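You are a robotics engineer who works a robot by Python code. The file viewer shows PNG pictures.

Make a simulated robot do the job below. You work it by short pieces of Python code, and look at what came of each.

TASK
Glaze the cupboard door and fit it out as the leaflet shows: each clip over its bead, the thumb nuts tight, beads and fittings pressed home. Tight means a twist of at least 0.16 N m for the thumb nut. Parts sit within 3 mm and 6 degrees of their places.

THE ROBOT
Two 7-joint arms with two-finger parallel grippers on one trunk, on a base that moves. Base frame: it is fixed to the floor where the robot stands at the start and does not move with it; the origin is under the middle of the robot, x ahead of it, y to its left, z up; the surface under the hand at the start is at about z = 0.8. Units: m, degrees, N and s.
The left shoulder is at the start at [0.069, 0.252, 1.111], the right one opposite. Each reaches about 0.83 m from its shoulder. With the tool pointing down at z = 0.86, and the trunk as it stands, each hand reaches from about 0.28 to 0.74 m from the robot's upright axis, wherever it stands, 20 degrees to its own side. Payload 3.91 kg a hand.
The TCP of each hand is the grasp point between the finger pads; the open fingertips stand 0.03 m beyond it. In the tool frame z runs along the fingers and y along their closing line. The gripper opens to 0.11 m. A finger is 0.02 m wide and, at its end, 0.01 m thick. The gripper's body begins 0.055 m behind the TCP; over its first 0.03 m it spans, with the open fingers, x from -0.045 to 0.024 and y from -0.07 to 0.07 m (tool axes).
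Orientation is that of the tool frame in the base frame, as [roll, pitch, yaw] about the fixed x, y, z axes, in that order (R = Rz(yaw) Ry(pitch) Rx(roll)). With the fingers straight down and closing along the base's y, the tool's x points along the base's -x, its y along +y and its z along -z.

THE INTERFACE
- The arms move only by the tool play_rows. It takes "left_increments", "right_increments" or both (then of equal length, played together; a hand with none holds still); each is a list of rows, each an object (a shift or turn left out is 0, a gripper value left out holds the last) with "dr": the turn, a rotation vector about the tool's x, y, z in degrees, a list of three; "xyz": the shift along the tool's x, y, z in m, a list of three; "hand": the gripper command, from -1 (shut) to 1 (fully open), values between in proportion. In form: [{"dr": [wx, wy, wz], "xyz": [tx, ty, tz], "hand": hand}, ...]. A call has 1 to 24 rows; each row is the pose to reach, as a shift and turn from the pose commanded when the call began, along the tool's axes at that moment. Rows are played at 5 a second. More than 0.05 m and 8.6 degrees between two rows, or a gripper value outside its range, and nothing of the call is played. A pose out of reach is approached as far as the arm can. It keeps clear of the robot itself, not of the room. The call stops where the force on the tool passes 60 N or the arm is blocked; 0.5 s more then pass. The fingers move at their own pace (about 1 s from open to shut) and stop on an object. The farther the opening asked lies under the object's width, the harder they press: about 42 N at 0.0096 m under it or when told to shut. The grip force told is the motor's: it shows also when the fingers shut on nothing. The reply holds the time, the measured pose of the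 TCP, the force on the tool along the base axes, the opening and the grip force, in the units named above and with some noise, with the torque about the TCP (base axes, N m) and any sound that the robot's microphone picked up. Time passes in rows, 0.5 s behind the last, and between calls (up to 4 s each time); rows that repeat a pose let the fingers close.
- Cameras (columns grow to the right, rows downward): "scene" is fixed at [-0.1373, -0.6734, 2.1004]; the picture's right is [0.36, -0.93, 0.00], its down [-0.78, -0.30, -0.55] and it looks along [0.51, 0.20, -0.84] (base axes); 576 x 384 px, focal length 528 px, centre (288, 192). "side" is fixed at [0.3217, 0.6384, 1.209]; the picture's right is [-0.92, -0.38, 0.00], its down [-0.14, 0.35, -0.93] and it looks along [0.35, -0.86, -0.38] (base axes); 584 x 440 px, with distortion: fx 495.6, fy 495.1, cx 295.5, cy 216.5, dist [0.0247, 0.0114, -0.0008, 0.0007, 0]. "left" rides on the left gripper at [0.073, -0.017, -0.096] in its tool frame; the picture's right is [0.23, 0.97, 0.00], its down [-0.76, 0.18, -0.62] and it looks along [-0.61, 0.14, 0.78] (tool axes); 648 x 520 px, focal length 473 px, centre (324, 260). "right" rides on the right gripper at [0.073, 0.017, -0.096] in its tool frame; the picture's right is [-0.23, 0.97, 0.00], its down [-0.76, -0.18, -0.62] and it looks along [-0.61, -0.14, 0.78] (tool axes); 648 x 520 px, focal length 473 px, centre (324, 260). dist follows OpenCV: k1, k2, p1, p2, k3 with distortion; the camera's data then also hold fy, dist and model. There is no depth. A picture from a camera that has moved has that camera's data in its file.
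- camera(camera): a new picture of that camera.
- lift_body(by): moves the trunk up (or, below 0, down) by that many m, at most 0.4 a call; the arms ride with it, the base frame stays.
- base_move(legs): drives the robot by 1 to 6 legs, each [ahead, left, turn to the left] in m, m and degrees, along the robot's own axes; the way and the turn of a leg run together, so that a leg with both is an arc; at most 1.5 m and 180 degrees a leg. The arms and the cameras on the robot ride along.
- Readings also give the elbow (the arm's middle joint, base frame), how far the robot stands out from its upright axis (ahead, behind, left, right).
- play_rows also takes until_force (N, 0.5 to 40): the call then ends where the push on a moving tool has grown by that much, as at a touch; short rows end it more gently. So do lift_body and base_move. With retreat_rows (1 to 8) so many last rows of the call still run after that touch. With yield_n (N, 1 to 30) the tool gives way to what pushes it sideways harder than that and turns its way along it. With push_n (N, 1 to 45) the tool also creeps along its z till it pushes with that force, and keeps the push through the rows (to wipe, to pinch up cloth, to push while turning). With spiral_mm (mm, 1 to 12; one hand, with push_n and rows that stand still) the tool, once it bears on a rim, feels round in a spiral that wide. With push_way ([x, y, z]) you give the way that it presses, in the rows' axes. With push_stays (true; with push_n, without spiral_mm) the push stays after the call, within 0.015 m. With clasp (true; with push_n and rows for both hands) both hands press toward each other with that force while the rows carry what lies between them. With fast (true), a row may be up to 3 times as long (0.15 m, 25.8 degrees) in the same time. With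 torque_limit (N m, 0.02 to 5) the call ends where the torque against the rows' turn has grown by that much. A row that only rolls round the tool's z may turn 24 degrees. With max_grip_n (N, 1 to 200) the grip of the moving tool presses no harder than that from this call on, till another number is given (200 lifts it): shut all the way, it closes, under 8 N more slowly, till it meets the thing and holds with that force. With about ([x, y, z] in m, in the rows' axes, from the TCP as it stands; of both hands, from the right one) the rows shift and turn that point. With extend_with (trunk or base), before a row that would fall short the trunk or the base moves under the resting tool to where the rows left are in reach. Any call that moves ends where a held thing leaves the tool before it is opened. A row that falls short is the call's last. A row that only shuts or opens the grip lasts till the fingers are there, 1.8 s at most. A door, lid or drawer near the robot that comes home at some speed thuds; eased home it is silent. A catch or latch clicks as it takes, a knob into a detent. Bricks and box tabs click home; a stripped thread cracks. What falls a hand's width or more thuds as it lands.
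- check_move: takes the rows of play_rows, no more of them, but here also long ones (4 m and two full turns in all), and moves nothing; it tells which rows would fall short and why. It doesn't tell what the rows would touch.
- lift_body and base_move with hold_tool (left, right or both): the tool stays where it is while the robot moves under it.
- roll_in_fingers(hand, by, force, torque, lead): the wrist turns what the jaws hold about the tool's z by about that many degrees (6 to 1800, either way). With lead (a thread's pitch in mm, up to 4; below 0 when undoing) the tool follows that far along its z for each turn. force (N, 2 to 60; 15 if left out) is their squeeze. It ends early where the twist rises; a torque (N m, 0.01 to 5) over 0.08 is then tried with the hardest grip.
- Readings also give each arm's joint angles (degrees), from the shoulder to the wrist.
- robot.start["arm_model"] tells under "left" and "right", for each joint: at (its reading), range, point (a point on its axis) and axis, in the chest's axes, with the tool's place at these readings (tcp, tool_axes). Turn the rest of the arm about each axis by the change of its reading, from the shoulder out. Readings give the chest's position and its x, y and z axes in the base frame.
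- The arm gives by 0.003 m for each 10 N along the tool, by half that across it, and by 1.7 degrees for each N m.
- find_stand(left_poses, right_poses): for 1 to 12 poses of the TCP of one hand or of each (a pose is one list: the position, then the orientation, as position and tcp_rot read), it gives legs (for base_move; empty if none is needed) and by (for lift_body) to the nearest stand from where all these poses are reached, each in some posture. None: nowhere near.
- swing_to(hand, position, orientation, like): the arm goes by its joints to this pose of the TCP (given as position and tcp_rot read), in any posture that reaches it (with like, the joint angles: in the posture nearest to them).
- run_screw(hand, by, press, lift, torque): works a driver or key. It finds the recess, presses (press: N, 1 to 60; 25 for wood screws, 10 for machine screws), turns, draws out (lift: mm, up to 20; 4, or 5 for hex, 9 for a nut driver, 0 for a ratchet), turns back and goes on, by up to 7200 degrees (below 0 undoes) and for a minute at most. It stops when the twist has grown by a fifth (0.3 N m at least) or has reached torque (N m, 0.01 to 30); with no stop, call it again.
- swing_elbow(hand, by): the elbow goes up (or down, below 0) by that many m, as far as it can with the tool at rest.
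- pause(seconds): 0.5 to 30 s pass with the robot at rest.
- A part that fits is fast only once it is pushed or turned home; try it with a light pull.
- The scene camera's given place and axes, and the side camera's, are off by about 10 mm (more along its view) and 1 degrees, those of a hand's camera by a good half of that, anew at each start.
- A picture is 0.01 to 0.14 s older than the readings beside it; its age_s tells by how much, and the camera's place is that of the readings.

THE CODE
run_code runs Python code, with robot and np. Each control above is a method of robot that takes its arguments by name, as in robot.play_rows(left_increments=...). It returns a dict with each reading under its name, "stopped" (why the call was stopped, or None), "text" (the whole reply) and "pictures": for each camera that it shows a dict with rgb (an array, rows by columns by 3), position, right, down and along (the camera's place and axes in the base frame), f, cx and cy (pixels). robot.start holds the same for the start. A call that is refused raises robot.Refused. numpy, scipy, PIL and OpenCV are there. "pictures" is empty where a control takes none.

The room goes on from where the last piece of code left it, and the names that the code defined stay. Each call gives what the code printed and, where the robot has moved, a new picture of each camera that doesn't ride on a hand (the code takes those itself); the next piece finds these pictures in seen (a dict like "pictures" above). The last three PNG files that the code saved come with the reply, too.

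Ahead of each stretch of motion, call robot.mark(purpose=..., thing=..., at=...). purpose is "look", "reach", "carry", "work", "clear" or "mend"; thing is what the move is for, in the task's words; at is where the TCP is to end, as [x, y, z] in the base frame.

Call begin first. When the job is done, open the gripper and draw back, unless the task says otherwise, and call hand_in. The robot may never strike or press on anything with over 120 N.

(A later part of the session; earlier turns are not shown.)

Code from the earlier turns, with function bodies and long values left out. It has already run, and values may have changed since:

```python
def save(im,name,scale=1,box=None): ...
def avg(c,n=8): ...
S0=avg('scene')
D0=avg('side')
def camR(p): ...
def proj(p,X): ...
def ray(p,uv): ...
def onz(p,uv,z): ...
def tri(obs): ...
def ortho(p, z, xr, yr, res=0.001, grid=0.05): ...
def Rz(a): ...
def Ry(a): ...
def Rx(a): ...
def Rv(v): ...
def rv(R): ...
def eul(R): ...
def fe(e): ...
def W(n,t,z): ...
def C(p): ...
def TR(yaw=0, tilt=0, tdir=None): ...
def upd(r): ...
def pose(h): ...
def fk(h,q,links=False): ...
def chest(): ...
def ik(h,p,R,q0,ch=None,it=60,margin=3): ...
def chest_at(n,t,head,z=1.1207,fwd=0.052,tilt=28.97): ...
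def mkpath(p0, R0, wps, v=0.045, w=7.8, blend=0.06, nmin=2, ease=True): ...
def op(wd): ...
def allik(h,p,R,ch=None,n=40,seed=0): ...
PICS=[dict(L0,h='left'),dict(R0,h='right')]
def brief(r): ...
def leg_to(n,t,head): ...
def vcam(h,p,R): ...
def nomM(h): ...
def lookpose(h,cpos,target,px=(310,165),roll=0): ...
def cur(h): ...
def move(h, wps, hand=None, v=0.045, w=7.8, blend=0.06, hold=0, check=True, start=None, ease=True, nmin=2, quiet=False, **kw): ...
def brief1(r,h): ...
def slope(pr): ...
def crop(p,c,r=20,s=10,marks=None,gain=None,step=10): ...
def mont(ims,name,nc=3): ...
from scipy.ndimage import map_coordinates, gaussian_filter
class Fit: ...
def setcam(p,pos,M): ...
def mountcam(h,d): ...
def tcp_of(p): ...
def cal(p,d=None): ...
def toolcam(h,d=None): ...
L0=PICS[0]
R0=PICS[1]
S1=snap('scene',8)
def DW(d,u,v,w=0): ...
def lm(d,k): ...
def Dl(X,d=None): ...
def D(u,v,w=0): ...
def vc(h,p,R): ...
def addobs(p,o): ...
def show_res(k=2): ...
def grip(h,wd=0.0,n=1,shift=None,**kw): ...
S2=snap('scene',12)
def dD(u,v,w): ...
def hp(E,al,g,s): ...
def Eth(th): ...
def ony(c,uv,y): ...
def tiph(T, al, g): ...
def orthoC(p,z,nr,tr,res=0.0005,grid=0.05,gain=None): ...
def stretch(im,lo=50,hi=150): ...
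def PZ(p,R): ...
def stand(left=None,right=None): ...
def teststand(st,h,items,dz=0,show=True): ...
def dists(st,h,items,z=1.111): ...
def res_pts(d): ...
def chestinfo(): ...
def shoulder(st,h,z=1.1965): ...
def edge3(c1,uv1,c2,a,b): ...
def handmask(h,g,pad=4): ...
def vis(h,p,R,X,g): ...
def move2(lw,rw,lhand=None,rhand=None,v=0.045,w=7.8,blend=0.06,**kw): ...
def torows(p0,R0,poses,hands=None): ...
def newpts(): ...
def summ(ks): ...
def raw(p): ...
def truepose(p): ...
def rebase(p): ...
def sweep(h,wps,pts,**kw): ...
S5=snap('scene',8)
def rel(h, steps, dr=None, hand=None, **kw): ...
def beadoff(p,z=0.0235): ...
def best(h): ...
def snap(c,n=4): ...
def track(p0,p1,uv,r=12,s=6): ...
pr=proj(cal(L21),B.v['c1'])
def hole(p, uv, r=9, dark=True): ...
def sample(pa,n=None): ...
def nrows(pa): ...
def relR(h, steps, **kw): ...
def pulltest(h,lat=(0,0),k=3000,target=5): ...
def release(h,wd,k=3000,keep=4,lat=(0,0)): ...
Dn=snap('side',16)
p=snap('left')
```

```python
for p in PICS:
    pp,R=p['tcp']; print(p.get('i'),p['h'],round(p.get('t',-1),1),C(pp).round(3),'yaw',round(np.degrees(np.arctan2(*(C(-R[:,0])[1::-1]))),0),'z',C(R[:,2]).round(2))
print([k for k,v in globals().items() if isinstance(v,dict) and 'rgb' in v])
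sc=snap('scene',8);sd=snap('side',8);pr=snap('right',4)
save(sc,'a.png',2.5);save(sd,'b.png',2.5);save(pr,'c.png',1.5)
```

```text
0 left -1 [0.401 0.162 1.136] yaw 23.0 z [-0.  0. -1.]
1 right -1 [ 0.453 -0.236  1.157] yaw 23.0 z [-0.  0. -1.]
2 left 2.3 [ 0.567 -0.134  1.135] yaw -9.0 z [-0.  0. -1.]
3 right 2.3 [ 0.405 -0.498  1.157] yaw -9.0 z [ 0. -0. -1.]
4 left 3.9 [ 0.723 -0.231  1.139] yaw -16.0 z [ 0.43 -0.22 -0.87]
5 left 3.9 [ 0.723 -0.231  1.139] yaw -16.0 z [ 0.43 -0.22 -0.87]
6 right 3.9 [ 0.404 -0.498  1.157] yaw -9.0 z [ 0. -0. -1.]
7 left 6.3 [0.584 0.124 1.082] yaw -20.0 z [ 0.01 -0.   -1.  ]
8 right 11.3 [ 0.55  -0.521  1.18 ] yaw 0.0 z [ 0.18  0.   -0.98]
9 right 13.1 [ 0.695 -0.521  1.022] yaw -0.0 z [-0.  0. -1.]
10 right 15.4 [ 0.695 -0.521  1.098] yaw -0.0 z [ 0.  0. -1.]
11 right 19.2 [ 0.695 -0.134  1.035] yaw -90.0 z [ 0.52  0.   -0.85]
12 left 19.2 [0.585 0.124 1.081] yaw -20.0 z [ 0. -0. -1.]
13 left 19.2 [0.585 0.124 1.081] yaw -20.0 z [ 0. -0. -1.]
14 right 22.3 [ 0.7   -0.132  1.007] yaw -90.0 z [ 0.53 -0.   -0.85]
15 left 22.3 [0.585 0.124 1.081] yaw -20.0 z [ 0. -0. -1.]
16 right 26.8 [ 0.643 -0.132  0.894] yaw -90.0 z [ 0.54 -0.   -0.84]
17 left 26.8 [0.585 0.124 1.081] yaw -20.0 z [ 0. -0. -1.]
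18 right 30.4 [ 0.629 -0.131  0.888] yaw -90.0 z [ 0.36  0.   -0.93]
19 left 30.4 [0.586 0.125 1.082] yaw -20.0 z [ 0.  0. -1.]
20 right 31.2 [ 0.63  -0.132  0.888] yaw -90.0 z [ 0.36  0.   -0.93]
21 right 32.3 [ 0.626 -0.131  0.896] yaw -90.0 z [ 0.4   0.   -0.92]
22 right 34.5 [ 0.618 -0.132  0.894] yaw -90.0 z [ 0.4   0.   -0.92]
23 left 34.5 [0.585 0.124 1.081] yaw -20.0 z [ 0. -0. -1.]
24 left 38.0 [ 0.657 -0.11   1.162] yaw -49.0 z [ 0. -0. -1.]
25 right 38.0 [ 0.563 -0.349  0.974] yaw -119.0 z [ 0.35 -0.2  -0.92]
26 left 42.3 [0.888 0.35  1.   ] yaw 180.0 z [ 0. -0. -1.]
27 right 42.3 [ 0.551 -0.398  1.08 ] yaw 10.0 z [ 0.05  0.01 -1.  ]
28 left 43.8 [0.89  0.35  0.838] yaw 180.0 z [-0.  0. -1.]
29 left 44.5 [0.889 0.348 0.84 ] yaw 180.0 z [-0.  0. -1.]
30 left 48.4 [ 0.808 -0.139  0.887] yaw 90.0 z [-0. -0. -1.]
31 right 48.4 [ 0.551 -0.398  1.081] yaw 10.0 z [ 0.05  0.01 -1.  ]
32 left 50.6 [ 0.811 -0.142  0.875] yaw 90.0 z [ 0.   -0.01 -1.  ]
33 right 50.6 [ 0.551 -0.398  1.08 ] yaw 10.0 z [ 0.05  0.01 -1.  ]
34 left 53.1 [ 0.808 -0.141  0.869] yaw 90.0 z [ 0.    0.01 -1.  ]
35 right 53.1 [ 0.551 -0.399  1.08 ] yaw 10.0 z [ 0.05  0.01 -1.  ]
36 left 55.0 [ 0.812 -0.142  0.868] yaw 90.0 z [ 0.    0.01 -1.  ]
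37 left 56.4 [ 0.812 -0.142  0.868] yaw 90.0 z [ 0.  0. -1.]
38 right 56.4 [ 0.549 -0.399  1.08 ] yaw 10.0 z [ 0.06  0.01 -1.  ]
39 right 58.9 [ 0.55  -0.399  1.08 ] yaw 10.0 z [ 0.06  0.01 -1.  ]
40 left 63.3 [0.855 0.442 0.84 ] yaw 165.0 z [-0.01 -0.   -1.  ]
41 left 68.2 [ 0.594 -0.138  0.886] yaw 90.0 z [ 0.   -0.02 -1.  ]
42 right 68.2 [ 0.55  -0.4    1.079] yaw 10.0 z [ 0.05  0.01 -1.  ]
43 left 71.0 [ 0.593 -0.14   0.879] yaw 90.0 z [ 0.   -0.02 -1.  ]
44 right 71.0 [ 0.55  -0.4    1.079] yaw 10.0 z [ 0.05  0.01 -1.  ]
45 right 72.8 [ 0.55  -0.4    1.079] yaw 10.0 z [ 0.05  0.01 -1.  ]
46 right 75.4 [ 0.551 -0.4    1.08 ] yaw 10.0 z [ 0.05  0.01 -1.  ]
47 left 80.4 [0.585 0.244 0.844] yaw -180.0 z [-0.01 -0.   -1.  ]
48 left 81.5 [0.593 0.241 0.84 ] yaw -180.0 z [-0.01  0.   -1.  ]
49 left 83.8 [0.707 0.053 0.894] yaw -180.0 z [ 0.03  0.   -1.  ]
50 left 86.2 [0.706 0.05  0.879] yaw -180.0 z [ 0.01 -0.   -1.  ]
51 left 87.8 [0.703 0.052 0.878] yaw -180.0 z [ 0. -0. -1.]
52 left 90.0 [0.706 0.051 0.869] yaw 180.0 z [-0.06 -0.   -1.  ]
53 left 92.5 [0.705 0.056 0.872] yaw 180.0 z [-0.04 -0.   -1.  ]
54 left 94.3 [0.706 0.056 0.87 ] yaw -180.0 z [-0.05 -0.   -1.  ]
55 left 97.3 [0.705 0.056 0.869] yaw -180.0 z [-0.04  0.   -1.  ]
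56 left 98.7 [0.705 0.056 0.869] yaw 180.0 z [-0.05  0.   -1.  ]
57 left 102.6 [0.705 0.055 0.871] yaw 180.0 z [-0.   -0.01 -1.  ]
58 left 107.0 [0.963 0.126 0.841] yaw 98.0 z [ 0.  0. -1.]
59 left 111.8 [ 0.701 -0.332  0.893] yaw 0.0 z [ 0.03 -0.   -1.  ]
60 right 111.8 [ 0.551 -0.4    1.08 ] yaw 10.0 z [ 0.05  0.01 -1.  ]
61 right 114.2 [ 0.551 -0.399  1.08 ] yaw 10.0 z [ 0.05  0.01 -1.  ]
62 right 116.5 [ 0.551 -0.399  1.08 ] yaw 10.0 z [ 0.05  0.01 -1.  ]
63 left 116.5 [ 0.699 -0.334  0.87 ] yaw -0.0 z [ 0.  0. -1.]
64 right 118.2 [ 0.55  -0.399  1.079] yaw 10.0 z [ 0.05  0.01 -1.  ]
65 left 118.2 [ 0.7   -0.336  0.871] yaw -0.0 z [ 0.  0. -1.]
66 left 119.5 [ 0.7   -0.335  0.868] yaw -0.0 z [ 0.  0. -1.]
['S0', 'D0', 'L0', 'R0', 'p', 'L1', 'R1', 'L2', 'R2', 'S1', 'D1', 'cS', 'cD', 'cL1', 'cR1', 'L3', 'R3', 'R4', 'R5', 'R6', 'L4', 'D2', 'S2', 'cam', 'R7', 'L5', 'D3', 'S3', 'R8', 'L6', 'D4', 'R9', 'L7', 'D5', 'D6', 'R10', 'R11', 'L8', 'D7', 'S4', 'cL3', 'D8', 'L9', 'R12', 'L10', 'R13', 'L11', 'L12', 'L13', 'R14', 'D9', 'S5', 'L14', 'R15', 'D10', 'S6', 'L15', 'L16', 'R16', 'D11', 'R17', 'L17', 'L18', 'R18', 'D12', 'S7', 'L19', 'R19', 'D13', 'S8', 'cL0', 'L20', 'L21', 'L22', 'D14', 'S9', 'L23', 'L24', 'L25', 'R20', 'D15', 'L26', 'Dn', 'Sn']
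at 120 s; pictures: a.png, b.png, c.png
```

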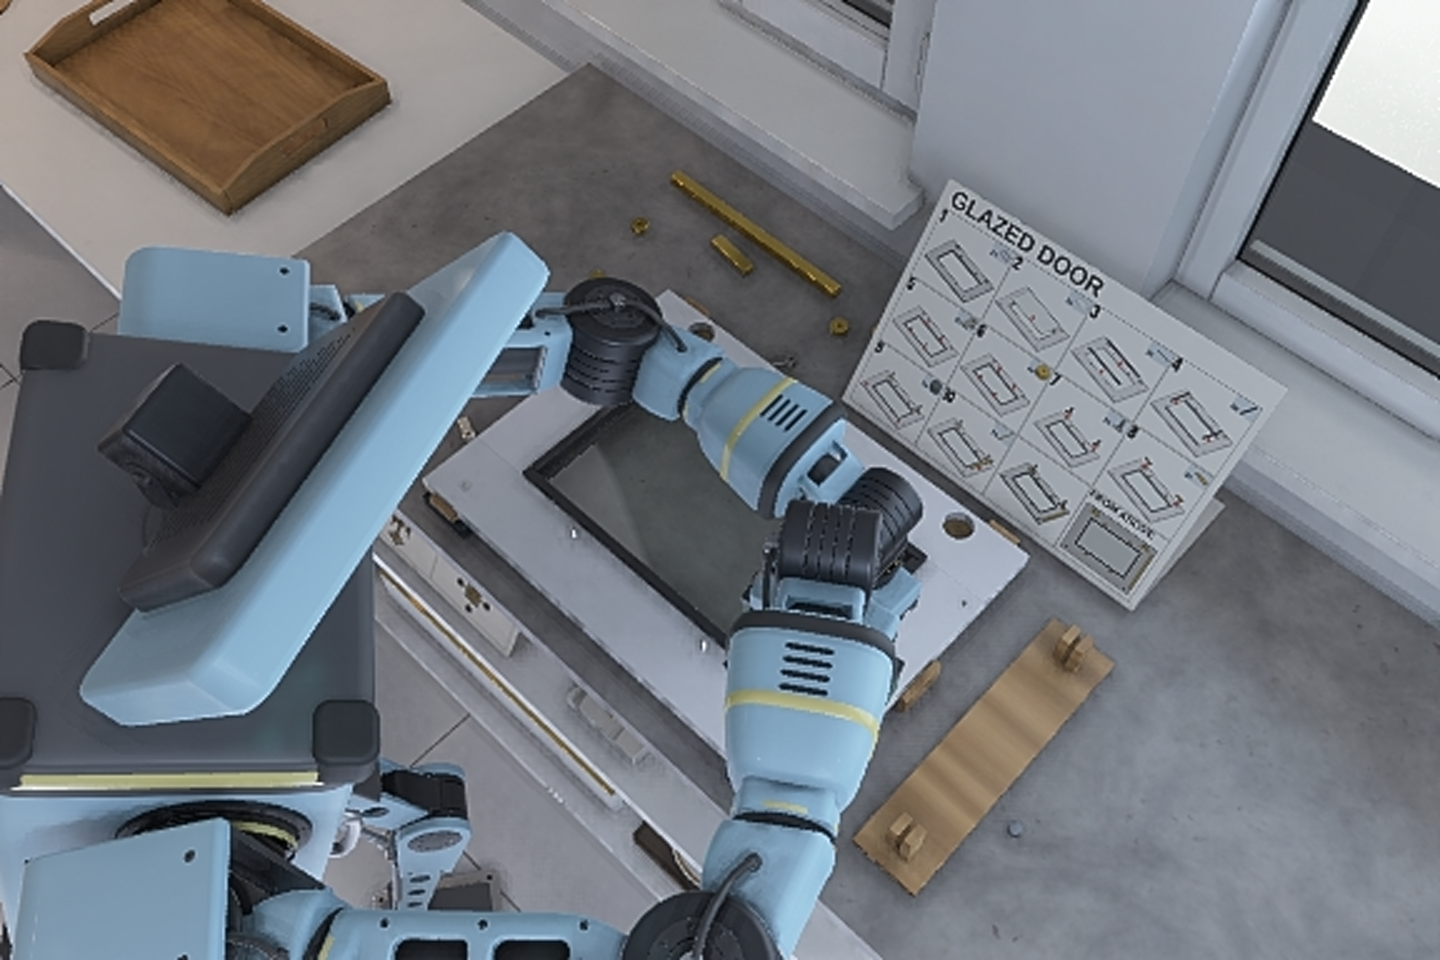

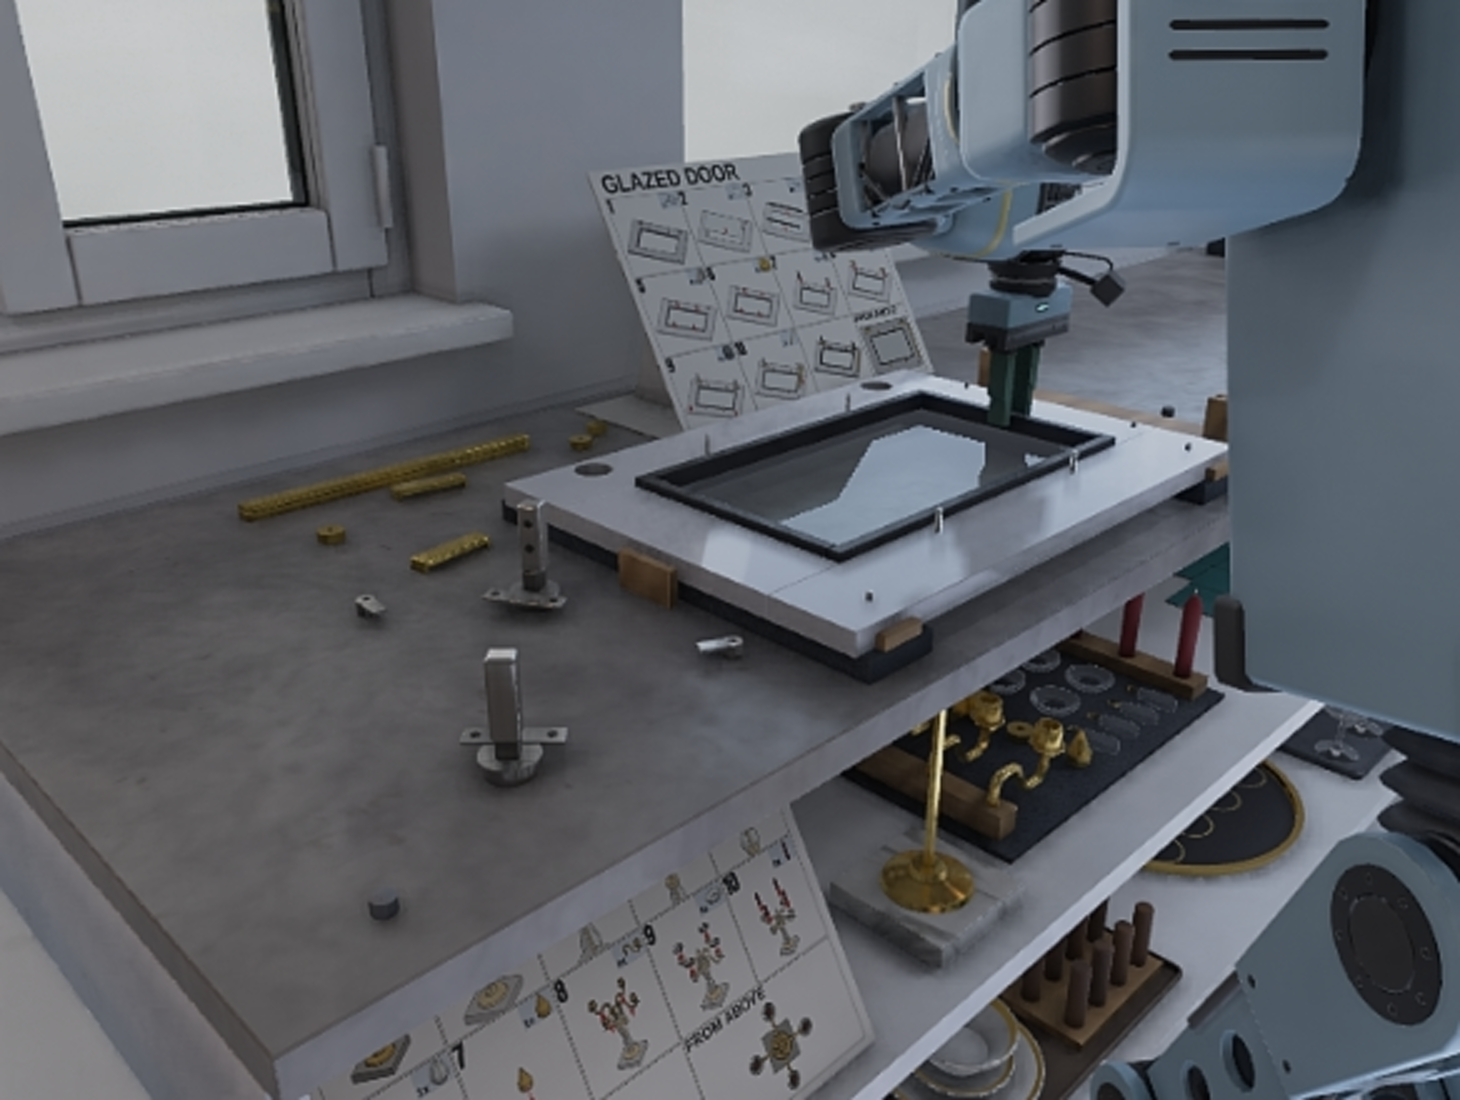

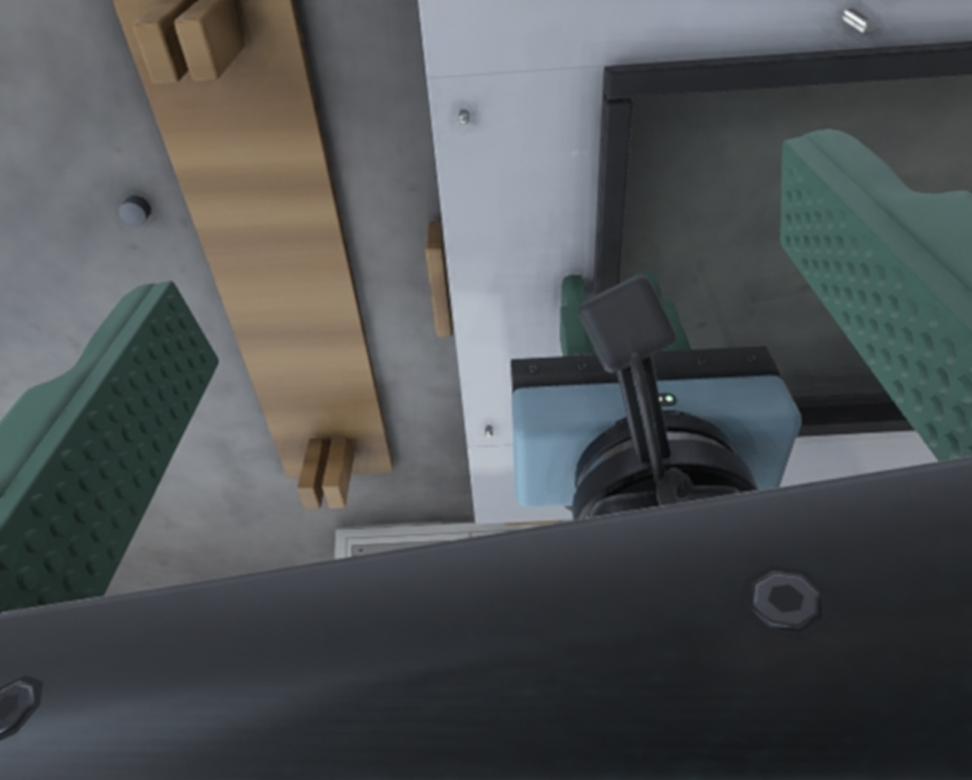

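```python
save(PICS[4],'a.png',2.4)
mont([PICS[i]['rgb'] for i in (2,7,24,26,30,58)],'b.png',3)
mont([S0['rgb'],S1['rgb'],S2['rgb'],S5['rgb']],'c.png',2)
```

```text
at 120 s; pictures: a.png, b.png, c.png
```

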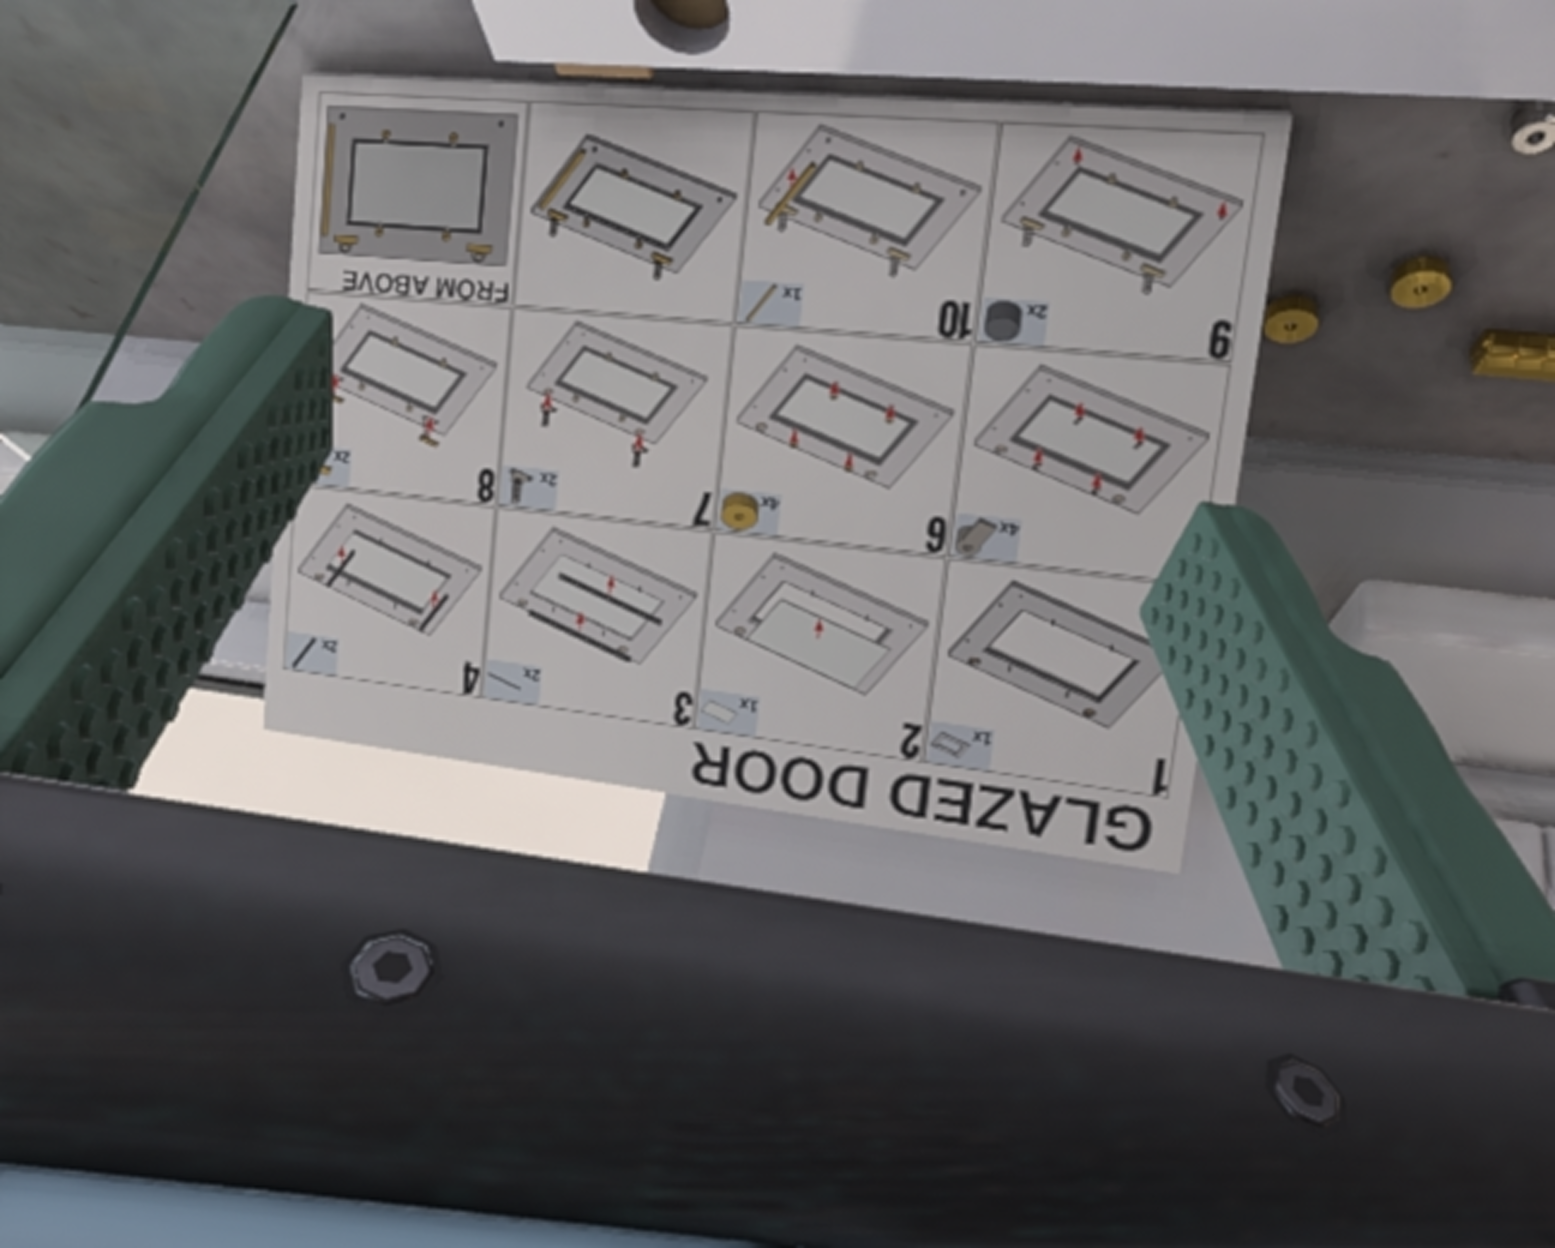

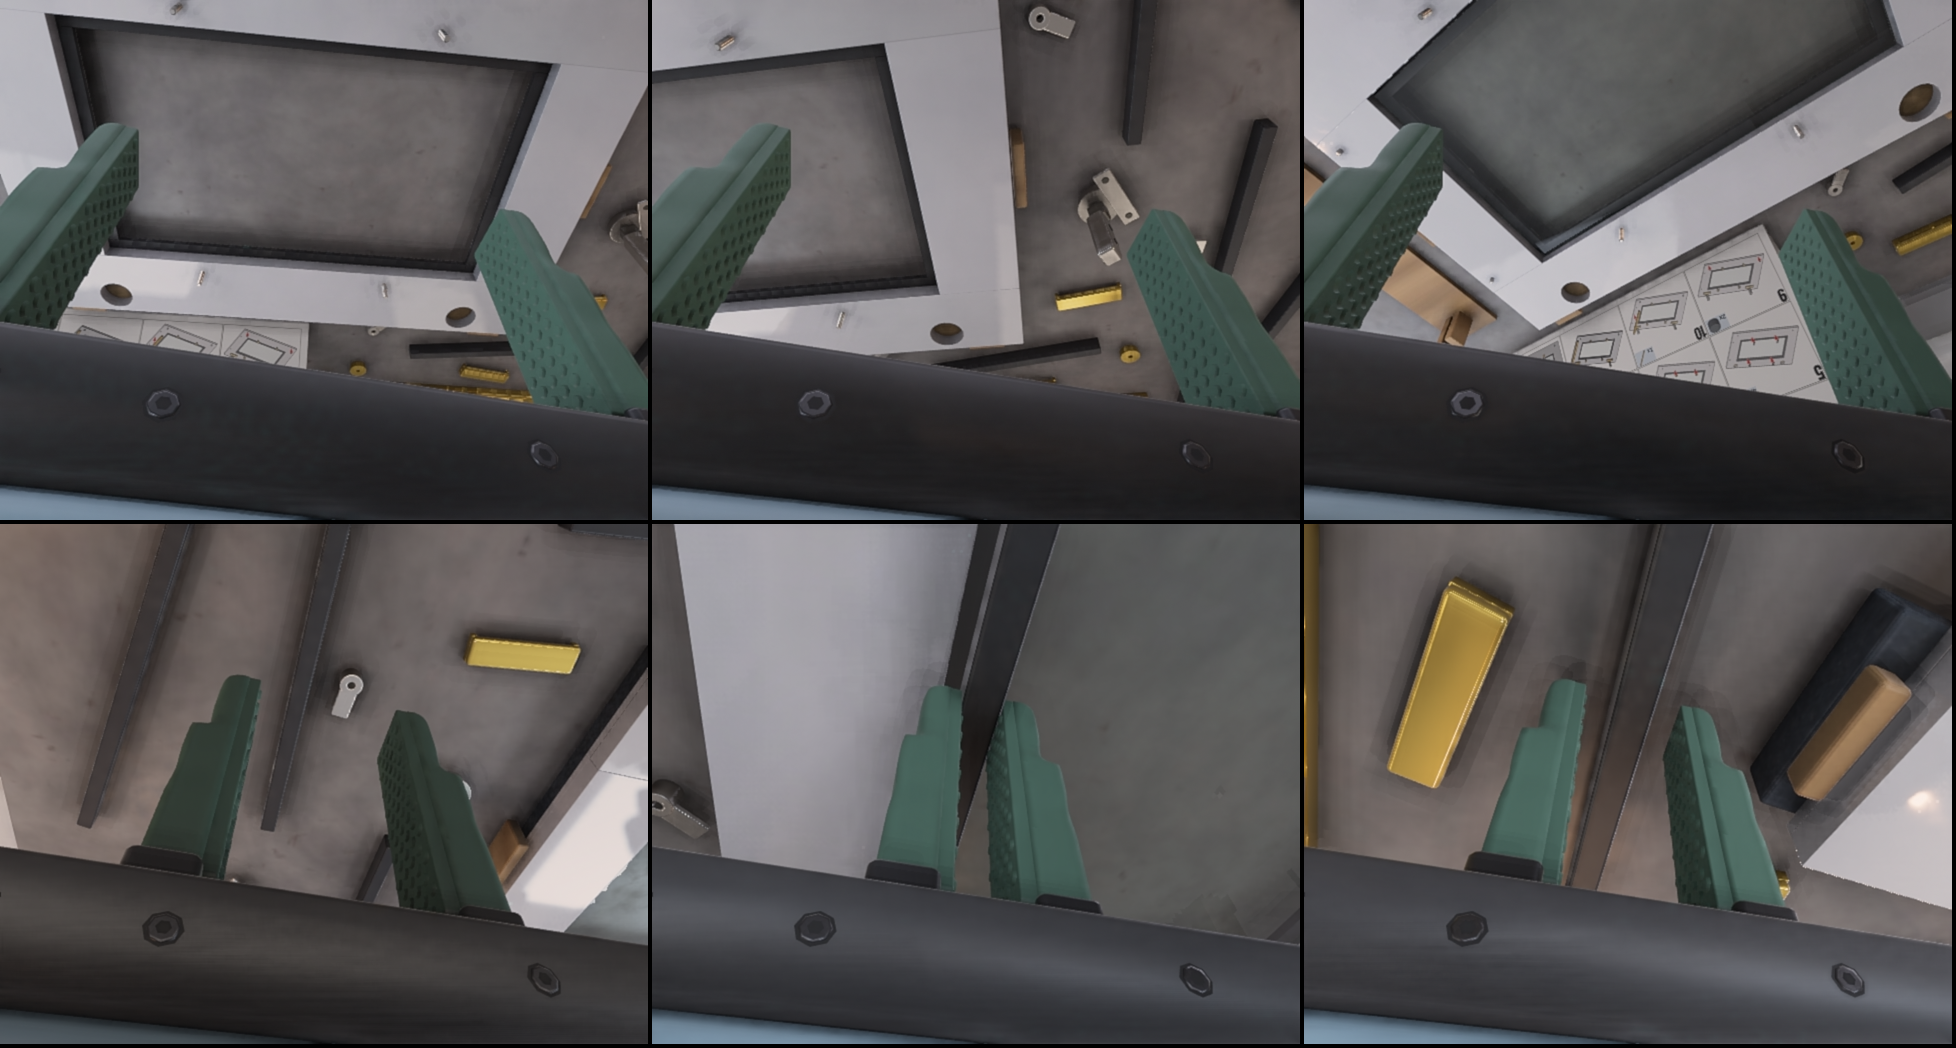

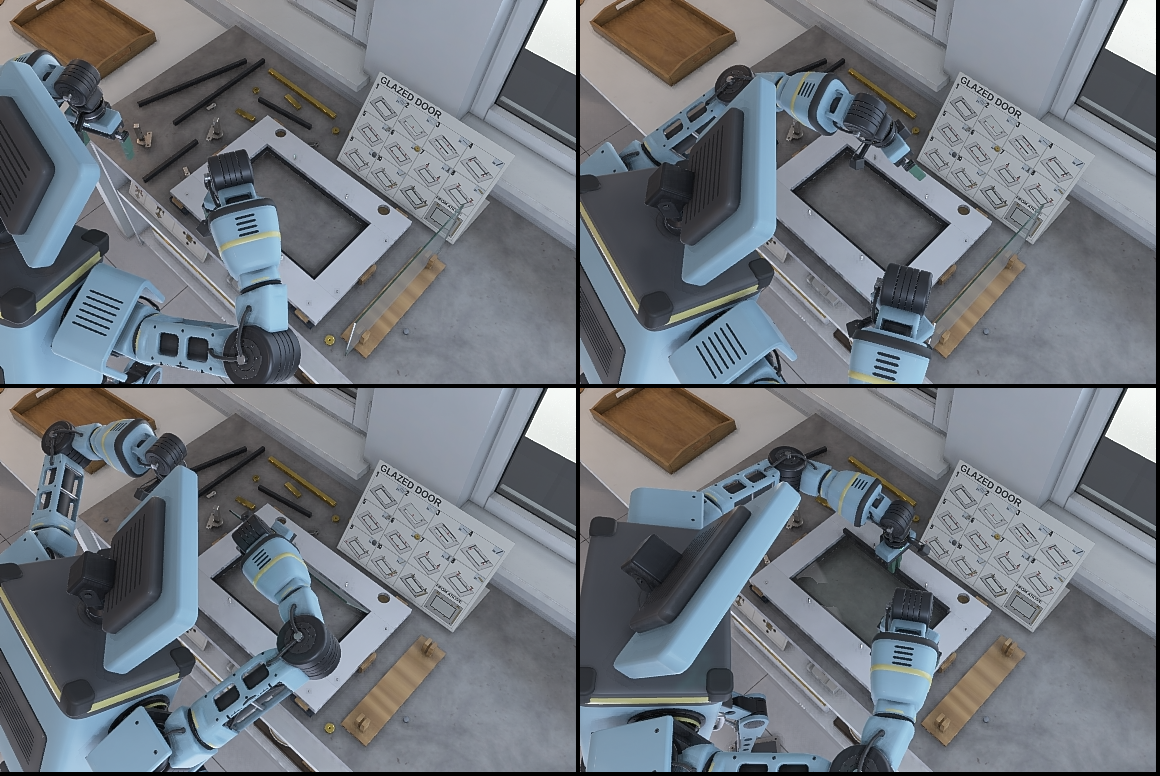

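```python
sc=snap('scene',24)
def lc(im,s=8,k=5):
    g=im.astype(np.float32).mean(2);b=gaussian_filter(g,s);return np.clip(128+(g-b)*k,0,255).astype(np.uint8)
a=sc['rgb'][190:384,330:576]
save(np.vstack([np.clip((a.astype(float)-70)*2.6,0,255).astype(np.uint8),np.repeat(lc(a)[...,None],3,2)]),'a.png',4)
a=sc['rgb'][20:170,120:380]
save(np.vstack([np.clip((a.astype(float)-50)*3,0,255).astype(np.uint8),np.repeat(lc(a)[...,None],3,2)]),'b.png',5)
sd=snap('side',24)
a=sd['rgb'][80:230,200:500]
save(np.clip((a.astype(float)-30)*2.2,0,255).astype(np.uint8),'c.png',5)
```

```text
at 120 s; pictures: a.png, b.png, c.png
```

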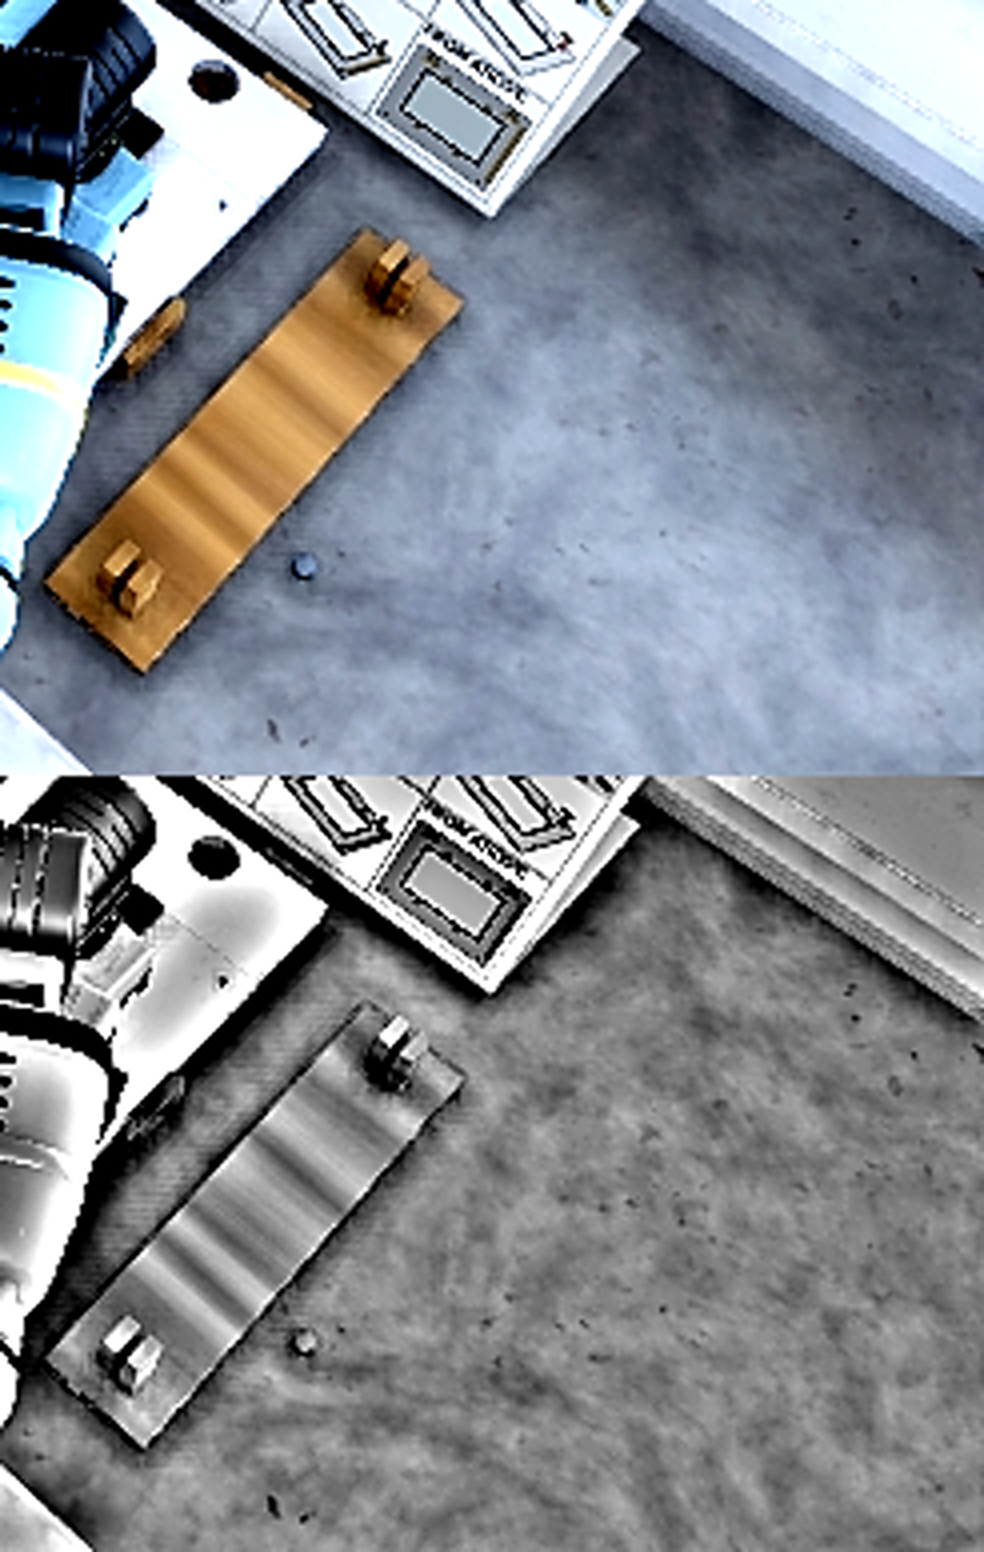

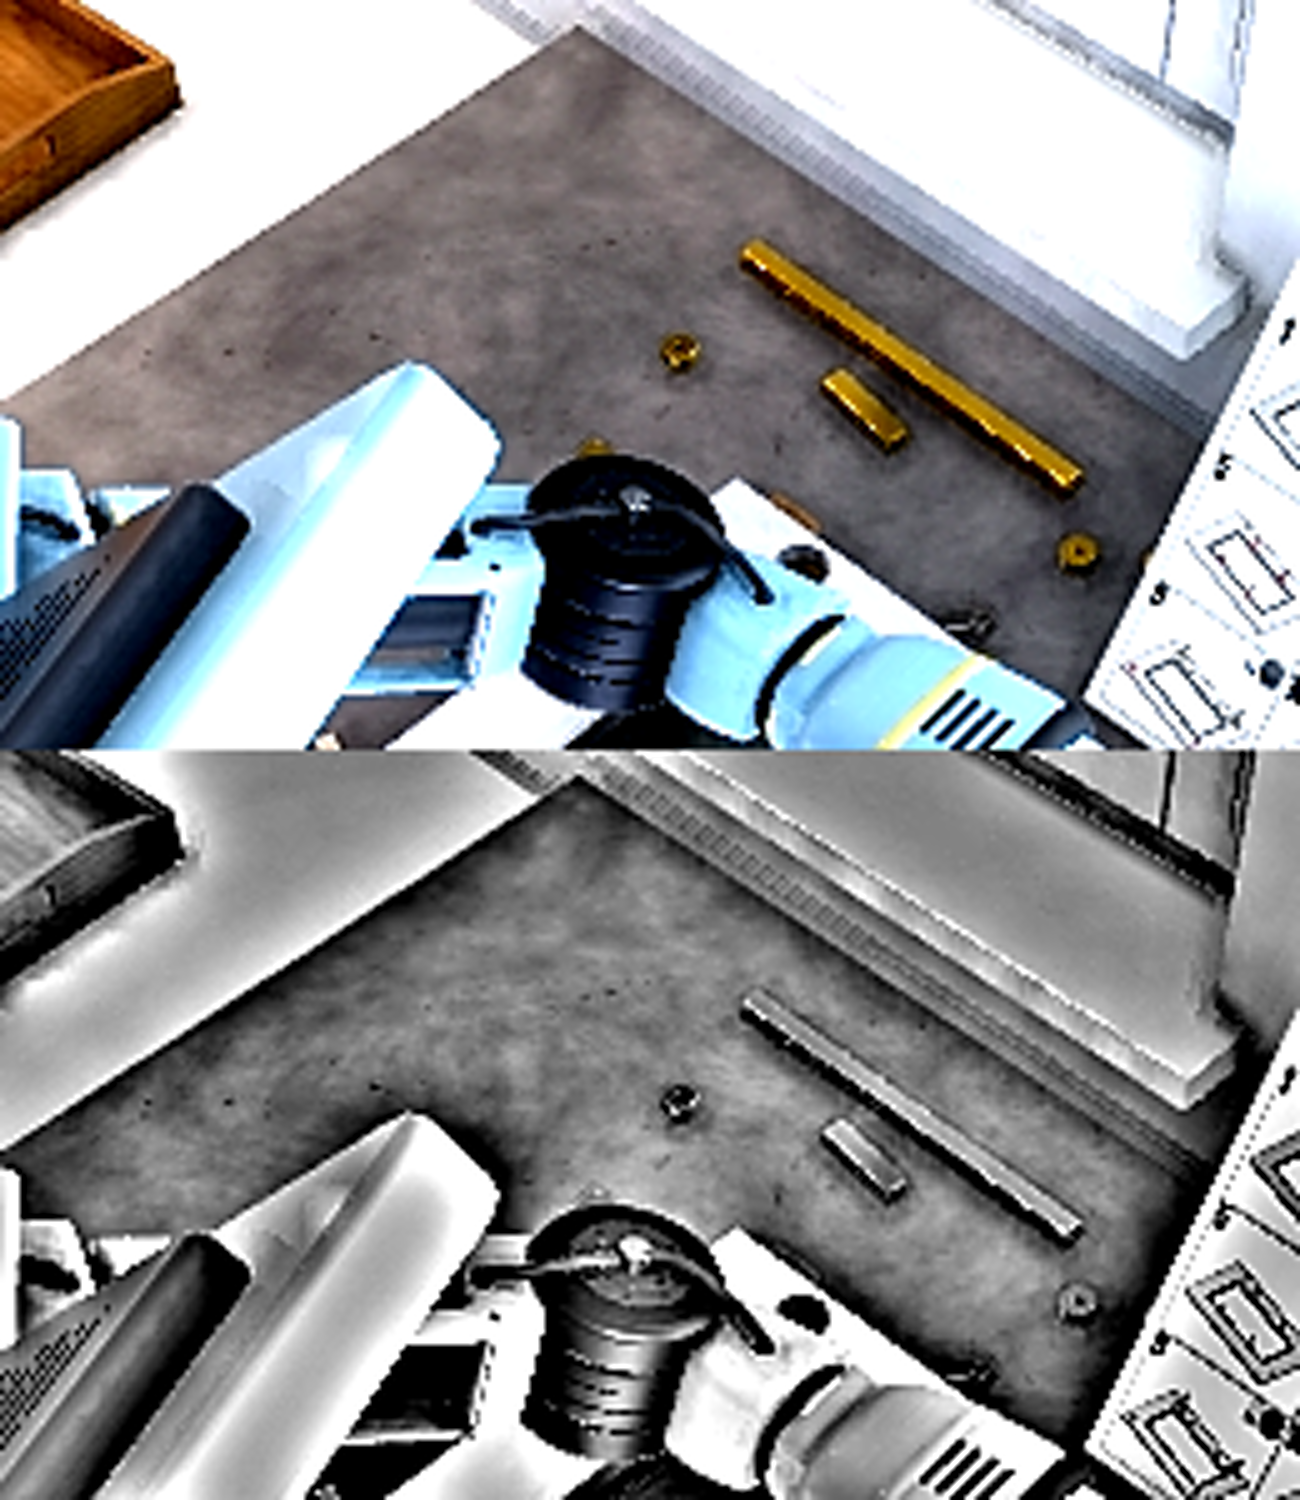

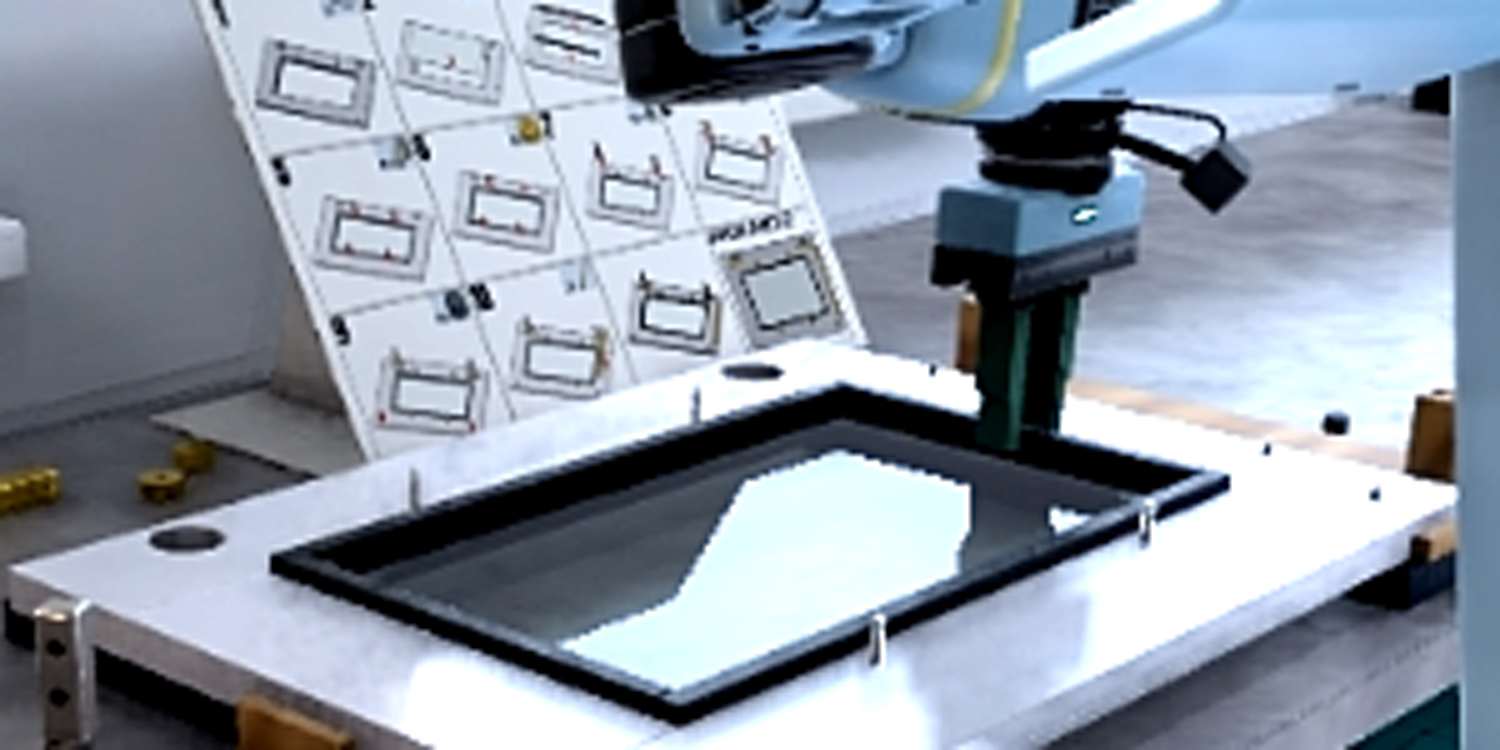

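```python
mont([L0['rgb'],R0['rgb'],D0['rgb'],PICS[3]['rgb'],PICS[8]['rgb'],PICS[10]['rgb']],'a.png',3)
mont([PICS[i]['rgb'] for i in (28,40,47,41,25,11)],'b.png',3)
```

```text
at 120 s; pictures: a.png, b.png
```

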